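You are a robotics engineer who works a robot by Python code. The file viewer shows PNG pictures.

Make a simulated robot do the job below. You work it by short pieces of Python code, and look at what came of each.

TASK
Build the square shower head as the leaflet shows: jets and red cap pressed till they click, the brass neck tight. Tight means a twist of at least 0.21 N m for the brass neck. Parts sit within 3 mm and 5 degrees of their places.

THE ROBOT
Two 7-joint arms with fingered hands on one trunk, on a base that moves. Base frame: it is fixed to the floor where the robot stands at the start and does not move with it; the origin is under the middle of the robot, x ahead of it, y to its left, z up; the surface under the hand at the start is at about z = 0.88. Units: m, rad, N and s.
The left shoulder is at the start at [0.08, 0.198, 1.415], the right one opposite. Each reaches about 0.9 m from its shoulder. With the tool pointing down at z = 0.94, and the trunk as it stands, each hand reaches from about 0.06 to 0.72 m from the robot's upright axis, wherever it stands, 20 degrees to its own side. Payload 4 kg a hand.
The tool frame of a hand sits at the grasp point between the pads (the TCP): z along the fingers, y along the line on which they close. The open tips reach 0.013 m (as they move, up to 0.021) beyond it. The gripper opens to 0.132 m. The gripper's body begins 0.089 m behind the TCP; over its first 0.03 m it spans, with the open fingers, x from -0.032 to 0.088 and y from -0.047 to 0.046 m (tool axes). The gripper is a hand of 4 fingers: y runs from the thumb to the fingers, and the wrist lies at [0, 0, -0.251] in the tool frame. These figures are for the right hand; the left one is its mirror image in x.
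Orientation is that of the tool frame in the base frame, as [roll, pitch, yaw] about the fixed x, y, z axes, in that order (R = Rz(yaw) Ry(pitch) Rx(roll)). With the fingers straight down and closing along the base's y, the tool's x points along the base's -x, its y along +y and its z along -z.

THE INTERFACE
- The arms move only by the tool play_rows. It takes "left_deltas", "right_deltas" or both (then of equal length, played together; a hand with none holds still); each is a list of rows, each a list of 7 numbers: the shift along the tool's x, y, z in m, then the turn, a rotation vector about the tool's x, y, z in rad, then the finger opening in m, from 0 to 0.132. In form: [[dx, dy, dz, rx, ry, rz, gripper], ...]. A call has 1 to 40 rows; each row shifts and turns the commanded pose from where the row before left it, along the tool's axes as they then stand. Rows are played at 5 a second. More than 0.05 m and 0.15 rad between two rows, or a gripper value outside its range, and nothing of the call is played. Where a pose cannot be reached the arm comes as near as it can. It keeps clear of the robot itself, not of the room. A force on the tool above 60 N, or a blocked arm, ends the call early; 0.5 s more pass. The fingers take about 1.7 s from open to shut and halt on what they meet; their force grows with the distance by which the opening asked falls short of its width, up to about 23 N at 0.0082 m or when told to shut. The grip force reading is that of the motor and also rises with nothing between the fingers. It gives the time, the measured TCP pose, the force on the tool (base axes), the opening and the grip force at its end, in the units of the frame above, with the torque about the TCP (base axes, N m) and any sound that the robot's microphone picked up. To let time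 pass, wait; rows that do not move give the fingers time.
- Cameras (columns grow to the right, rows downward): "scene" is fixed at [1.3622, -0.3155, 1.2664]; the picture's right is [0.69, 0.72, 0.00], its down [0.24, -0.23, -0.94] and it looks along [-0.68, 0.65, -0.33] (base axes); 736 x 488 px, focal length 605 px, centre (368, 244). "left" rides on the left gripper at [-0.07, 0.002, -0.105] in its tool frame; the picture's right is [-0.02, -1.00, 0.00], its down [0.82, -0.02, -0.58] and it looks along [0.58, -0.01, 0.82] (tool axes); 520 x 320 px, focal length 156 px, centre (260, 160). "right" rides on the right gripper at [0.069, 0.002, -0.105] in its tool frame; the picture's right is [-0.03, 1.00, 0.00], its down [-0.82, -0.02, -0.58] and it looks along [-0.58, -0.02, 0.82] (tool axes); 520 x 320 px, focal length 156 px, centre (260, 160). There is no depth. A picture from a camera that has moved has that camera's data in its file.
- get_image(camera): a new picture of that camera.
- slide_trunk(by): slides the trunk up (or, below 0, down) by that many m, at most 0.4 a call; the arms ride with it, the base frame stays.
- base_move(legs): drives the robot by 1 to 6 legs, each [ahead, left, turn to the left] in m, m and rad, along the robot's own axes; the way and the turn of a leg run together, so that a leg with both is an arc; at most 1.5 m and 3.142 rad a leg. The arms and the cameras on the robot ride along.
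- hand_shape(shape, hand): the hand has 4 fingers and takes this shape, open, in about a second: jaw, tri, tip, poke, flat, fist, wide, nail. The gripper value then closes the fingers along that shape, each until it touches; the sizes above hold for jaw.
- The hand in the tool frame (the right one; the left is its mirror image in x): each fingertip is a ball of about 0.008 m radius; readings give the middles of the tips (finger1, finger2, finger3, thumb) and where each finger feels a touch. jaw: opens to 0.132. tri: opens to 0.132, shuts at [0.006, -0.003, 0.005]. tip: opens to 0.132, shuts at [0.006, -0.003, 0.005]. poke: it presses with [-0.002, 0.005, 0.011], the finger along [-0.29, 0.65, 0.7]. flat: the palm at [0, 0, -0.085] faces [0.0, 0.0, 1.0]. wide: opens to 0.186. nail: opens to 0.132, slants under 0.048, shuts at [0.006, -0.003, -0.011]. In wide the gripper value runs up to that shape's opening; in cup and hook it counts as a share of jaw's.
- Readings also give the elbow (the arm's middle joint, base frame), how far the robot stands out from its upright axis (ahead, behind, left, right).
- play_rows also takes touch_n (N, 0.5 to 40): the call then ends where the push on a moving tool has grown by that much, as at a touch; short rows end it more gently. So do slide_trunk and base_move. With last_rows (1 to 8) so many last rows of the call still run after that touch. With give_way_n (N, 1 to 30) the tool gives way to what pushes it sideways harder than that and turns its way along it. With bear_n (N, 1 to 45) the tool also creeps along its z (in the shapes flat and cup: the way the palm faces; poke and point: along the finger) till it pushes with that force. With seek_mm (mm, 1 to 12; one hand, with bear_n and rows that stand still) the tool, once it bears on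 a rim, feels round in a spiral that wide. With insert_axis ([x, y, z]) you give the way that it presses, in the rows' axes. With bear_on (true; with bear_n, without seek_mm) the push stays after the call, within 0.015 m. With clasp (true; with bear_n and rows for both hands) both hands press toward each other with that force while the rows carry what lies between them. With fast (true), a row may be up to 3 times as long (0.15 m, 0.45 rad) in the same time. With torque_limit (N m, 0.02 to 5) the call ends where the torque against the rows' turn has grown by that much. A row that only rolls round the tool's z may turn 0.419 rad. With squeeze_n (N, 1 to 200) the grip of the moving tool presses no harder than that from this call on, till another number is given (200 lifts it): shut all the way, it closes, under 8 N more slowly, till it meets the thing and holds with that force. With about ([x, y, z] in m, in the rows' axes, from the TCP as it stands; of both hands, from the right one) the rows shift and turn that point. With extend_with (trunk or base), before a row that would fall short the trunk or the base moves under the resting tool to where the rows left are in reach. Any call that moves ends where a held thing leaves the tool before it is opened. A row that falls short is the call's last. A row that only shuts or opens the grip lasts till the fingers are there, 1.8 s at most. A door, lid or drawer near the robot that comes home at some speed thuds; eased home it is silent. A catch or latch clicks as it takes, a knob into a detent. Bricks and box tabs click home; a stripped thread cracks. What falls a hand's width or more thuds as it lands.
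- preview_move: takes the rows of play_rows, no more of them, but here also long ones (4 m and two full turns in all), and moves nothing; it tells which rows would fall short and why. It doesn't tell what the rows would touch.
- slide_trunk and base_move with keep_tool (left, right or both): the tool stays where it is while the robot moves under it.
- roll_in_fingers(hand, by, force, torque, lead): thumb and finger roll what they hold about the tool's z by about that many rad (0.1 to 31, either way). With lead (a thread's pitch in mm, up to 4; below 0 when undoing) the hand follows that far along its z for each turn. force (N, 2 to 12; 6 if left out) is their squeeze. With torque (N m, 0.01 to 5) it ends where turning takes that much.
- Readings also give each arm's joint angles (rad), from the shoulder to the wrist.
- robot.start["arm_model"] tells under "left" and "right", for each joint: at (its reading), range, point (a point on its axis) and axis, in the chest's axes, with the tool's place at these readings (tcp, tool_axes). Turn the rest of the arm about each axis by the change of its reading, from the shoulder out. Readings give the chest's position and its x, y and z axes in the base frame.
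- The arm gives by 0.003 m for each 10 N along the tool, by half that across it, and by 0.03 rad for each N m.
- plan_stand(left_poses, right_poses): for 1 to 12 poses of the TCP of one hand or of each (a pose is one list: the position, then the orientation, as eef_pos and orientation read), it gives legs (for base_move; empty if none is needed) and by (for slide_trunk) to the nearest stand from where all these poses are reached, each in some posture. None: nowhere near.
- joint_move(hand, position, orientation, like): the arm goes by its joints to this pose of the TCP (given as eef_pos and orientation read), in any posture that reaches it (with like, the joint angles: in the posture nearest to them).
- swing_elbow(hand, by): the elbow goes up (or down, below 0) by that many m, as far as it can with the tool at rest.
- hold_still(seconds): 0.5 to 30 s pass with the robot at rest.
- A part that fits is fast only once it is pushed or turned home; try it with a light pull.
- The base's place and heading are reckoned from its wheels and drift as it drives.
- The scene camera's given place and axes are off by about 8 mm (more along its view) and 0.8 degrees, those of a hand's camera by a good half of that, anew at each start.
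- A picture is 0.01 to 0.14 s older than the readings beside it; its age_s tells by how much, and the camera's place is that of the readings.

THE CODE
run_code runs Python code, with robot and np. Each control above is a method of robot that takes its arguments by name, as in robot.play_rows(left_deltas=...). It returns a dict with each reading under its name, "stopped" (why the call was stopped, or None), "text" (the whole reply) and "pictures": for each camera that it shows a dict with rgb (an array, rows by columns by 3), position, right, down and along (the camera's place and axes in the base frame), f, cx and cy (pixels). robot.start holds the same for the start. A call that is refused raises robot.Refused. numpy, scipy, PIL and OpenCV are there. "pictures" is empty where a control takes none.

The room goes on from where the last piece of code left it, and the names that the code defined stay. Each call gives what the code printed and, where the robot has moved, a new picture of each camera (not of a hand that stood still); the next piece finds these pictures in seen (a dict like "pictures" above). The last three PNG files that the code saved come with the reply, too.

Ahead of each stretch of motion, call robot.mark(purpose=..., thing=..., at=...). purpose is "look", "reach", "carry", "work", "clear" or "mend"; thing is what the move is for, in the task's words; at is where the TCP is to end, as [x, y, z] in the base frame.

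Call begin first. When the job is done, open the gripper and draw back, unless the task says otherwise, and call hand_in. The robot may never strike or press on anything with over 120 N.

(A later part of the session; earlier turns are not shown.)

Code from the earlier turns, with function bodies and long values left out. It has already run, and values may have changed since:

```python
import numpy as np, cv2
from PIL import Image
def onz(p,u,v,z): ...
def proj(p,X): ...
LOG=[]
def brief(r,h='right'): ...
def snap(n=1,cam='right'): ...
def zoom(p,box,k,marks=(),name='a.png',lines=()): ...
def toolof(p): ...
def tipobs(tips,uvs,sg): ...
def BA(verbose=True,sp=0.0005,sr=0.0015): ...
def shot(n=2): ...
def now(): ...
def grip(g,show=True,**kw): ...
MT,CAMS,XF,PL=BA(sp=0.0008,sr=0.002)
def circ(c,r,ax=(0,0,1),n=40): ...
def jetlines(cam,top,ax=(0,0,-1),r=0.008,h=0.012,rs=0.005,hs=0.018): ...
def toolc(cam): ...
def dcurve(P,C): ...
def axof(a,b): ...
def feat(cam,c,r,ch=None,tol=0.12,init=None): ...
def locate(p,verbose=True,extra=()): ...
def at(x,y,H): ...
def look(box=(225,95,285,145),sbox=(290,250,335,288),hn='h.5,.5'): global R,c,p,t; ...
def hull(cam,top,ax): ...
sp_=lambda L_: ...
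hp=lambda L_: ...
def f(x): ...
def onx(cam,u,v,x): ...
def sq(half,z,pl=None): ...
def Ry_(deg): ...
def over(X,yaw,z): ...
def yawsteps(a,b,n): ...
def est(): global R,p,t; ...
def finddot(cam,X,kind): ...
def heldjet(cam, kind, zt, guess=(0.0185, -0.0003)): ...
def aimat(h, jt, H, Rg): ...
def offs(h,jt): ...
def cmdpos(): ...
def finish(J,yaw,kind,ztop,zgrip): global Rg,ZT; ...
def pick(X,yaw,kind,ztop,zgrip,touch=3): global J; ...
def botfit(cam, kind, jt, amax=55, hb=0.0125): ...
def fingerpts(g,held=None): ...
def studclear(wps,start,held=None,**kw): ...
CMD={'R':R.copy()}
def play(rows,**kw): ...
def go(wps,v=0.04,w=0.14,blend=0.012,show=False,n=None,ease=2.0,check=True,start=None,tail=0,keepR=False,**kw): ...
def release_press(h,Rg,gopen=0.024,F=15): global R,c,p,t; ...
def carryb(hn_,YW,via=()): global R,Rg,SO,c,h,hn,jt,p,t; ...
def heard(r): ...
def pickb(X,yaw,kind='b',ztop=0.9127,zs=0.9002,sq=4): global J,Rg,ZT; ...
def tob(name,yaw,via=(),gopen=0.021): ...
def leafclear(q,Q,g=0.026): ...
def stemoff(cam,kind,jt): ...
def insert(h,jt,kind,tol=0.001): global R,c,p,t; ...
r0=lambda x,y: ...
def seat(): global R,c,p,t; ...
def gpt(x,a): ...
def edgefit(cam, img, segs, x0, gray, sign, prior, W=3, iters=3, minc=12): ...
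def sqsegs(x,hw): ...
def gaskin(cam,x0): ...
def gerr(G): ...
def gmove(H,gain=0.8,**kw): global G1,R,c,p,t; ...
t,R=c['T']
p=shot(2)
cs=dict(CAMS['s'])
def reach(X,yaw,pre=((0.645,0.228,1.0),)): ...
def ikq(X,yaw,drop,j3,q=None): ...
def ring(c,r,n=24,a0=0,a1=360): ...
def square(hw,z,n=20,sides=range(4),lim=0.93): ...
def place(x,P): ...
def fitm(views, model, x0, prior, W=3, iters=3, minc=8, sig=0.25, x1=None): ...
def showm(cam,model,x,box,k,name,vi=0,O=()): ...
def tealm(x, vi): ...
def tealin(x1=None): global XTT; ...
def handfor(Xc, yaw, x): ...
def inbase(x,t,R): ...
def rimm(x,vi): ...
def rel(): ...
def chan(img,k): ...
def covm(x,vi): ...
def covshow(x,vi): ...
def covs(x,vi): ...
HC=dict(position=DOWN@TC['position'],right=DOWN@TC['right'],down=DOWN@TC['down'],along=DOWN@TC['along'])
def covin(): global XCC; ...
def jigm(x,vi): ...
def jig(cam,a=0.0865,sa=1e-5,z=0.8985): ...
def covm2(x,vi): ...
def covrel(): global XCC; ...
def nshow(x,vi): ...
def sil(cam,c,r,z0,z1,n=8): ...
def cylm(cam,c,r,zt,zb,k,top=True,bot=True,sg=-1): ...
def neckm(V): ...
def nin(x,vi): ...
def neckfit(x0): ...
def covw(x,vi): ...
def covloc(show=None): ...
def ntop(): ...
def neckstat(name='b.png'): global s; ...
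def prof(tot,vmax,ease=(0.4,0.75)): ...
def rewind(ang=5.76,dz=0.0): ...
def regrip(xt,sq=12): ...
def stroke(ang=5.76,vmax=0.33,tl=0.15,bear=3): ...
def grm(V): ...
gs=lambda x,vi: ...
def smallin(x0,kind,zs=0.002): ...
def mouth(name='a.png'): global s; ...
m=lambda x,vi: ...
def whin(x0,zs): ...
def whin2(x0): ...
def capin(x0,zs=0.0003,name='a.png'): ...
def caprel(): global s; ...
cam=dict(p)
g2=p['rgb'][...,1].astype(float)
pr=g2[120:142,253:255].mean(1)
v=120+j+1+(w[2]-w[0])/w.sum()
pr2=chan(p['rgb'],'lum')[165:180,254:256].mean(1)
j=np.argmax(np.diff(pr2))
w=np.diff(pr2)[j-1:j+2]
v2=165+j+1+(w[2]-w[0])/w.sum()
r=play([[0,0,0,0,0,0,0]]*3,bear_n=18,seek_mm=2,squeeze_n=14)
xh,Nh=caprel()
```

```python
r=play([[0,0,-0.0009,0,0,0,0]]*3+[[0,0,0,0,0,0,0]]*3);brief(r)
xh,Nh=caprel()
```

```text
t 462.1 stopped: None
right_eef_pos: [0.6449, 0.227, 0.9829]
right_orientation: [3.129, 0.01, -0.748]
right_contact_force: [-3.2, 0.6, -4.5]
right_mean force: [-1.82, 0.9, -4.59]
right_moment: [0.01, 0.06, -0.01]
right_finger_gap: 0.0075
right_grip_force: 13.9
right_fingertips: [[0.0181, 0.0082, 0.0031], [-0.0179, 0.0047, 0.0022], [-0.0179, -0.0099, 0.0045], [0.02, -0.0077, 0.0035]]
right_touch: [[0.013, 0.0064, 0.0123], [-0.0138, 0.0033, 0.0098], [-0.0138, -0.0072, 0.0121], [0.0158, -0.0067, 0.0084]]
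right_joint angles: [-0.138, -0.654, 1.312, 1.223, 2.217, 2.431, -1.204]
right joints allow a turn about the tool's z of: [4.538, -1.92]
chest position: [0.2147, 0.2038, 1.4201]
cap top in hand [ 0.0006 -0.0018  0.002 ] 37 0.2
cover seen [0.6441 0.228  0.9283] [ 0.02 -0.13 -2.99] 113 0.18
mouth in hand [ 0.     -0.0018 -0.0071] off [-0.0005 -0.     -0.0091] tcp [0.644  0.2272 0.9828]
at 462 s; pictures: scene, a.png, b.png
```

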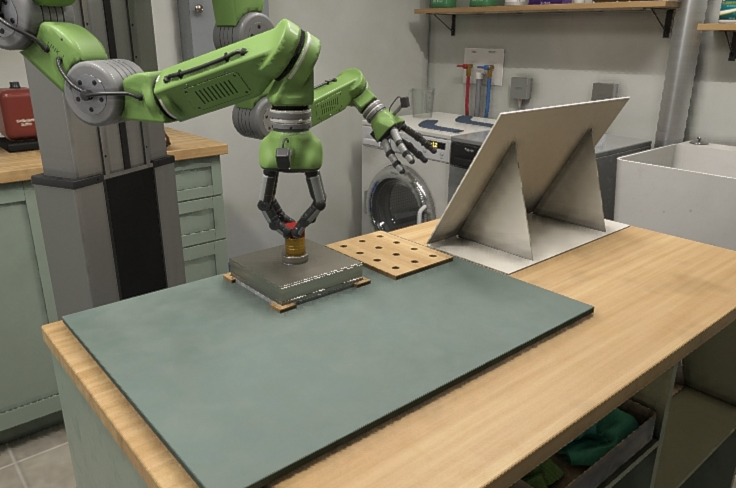

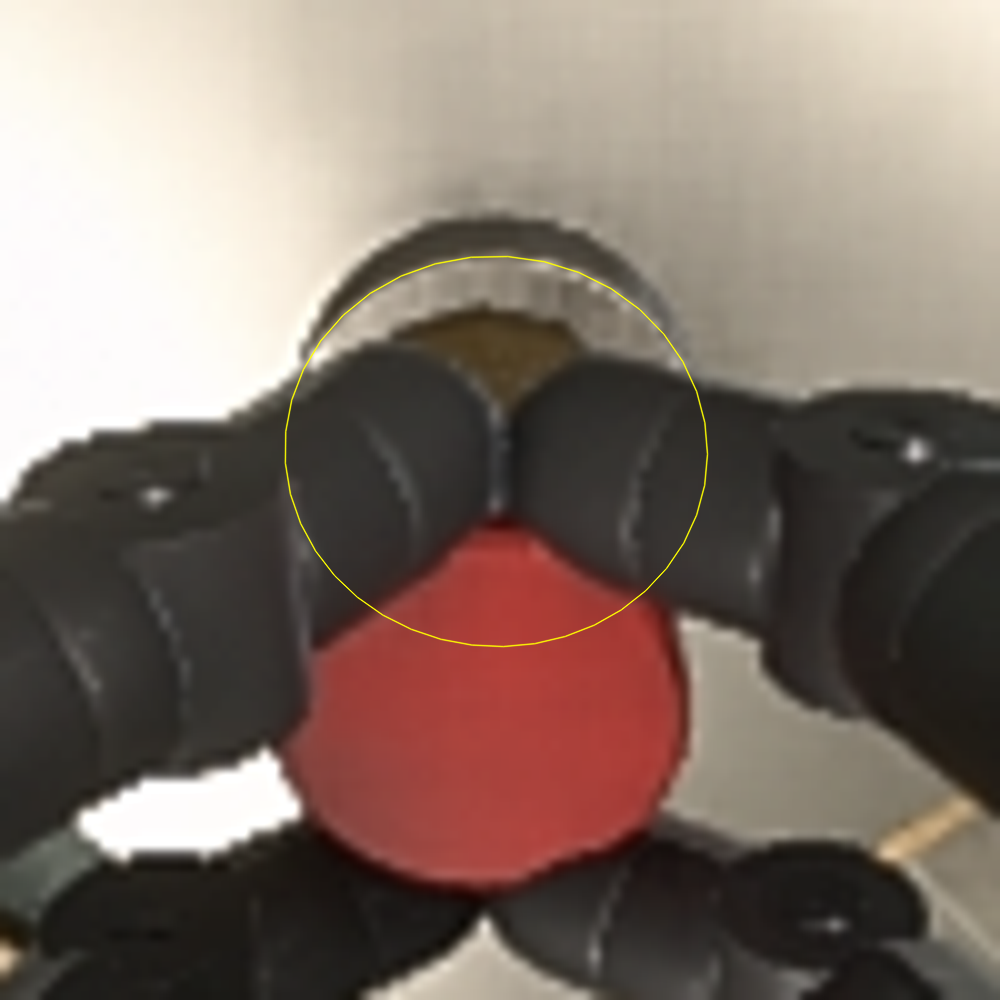

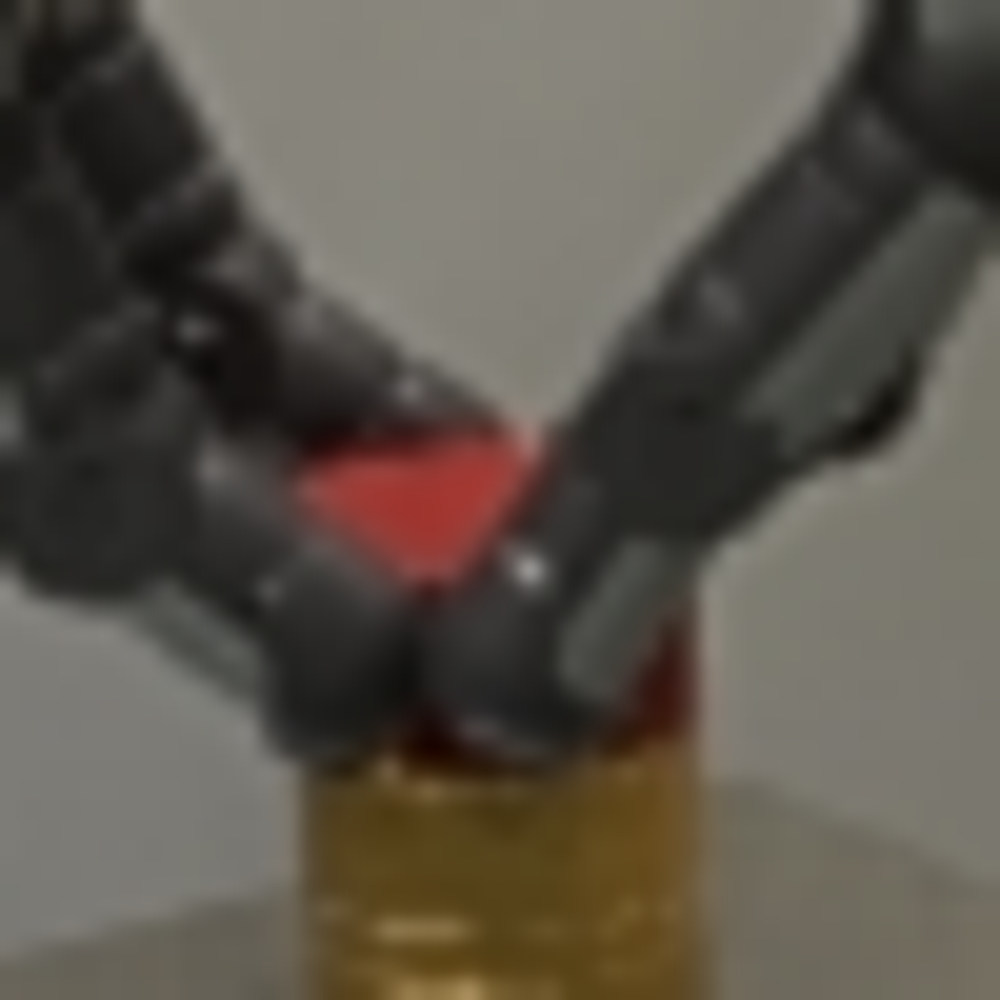

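```python
robot.mark(purpose='clear',thing='red cap',at=[0.72,0.06,1.05])
r=play([[0,0,0.001,0,0,0,0.05]]+[[0,0,0,0,0,0,0.06]]*3);print(r['stopped'],r['right_finger_gap'],heard(r))
est();CAMS['w13']=p;zoom(p,(195,85,315,195),9,name='a.png');xc=covloc()
CMD['R']=R
r=go([(t+[0,0,0.028],R,0.075),((0.672,0.17,1.022),R,0.10),((0.72,0.06,1.05),R,0.13)],start=(t,R),v=0.028,blend=0.006,tail=3);brief(r)
s=dict(cs);s['rgb']=snap(6,'scene')['rgb'];zoom(s,(215,205,385,315),8,name='b.png')
Image.fromarray(s['rgb']).resize((1472,976),Image.BICUBIC).save('c.png')
print([ (q.get('t'),heard(q)) for q in LOG if heard(q)])
```

```text
None 0.0604 []
cover seen [0.6442 0.2279 0.9277] [-0.02 -0.03 -2.92] 111 0.15
t 466.7 stopped: None
right_eef_pos: [0.7223, 0.0589, 1.0534]
right_orientation: [3.131, 0.01, -0.745]
right_contact_force: [0.4, -0.3, -0.8]
right_mean force: [0.13, 0.13, 0.17]
right_moment: [0.02, 0.01, 0.0]
right_finger_gap: 0.1305
right_grip_force: 0.1
right_fingertips: [[0.0184, 0.0732, 0.0051], [-0.0183, 0.0731, 0.0044], [-0.0175, -0.0728, 0.006], [0.0171, -0.0732, 0.0049]]
right_joint angles: [0.398, -0.6, 1.557, 1.031, 2.019, 2.669, -1.93]
right joints allow a turn about the tool's z of: [5.061, -1.047]
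chest position: [0.2141, 0.2028, 1.4186]
[(50.5, ['heard: snap']), (67.2, ['heard: snap']), (88.5, ['heard: snap']), (108.0, ['heard: snap']), (120.9, ['heard: snap']), (135.6, ['heard: snap']), (152.1, ['heard: snap']), (166.4, ['heard: snap']), (182.6, ['heard: snap']), (197.8, ['heard: snap']), (216.9, ['heard: snap']), (234.3, ['heard: snap']), (460.8, ['heard: snap'])]
at 467 s; pictures: scene, right, a.png, b.png, c.png
```

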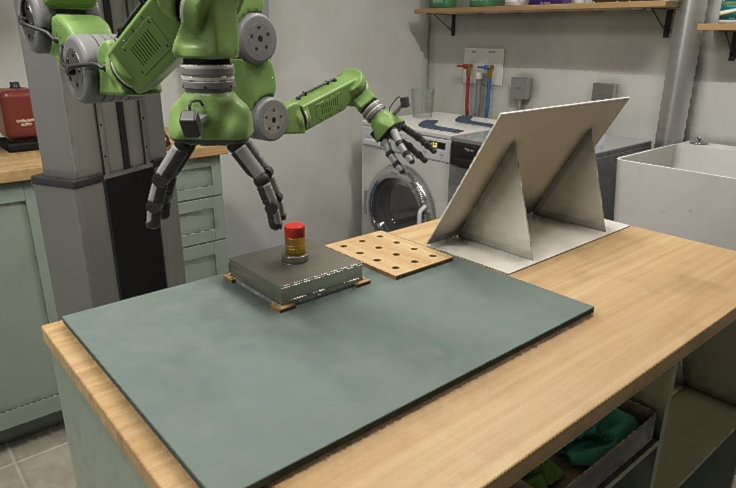

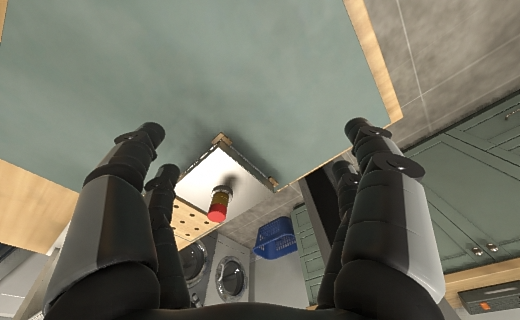

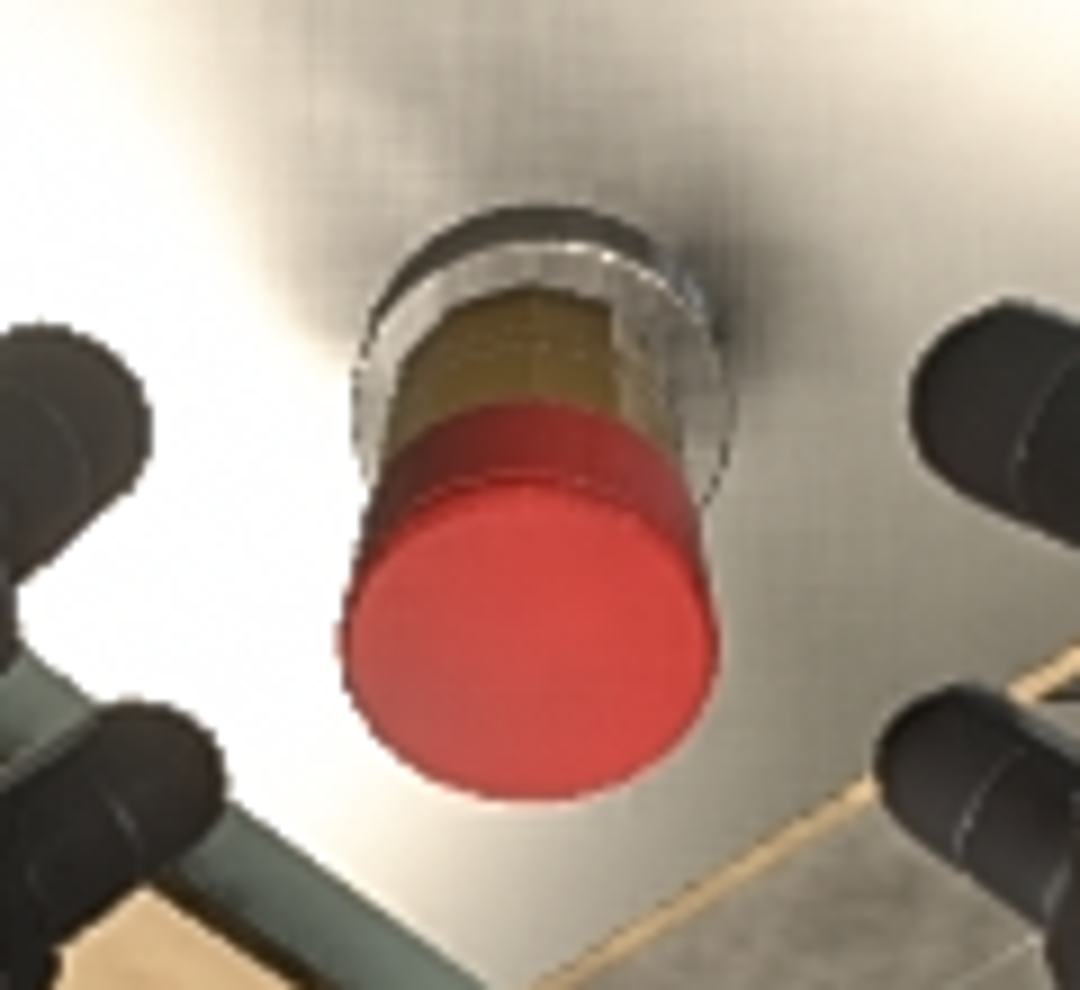

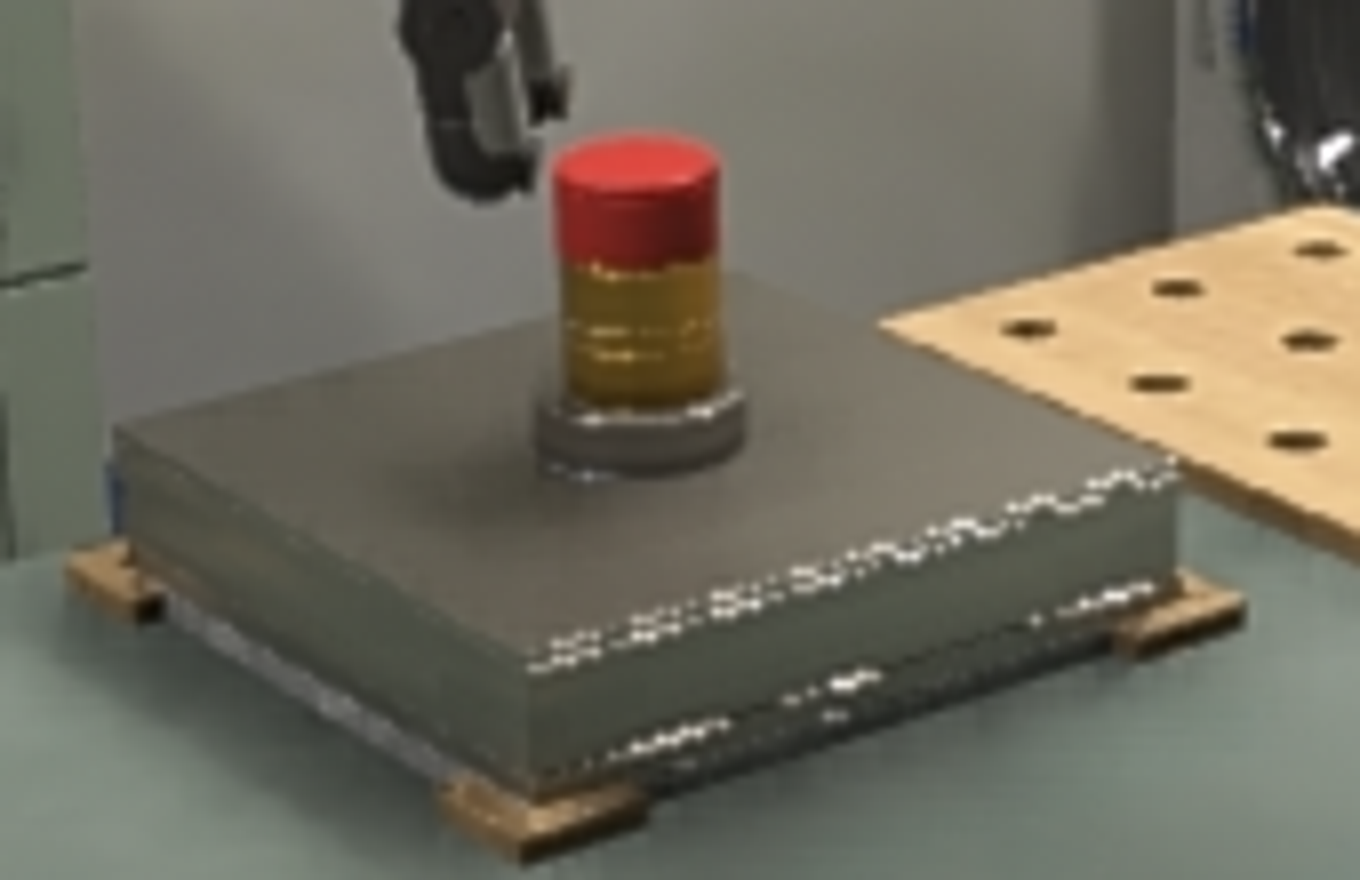

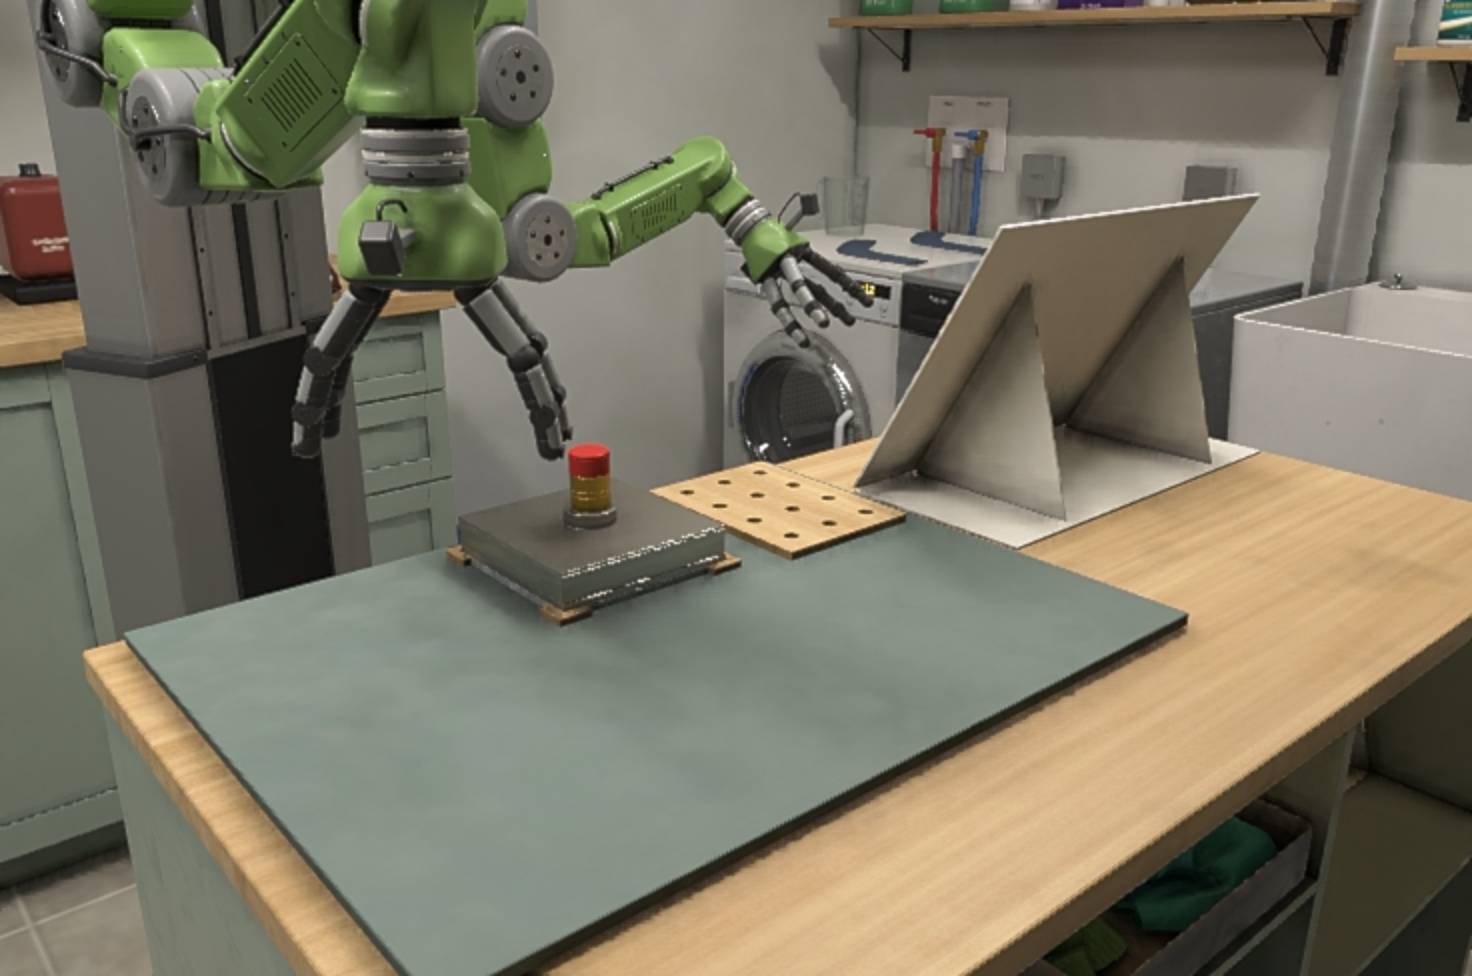

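Request:
hand_in()

```text
Handed in.
```

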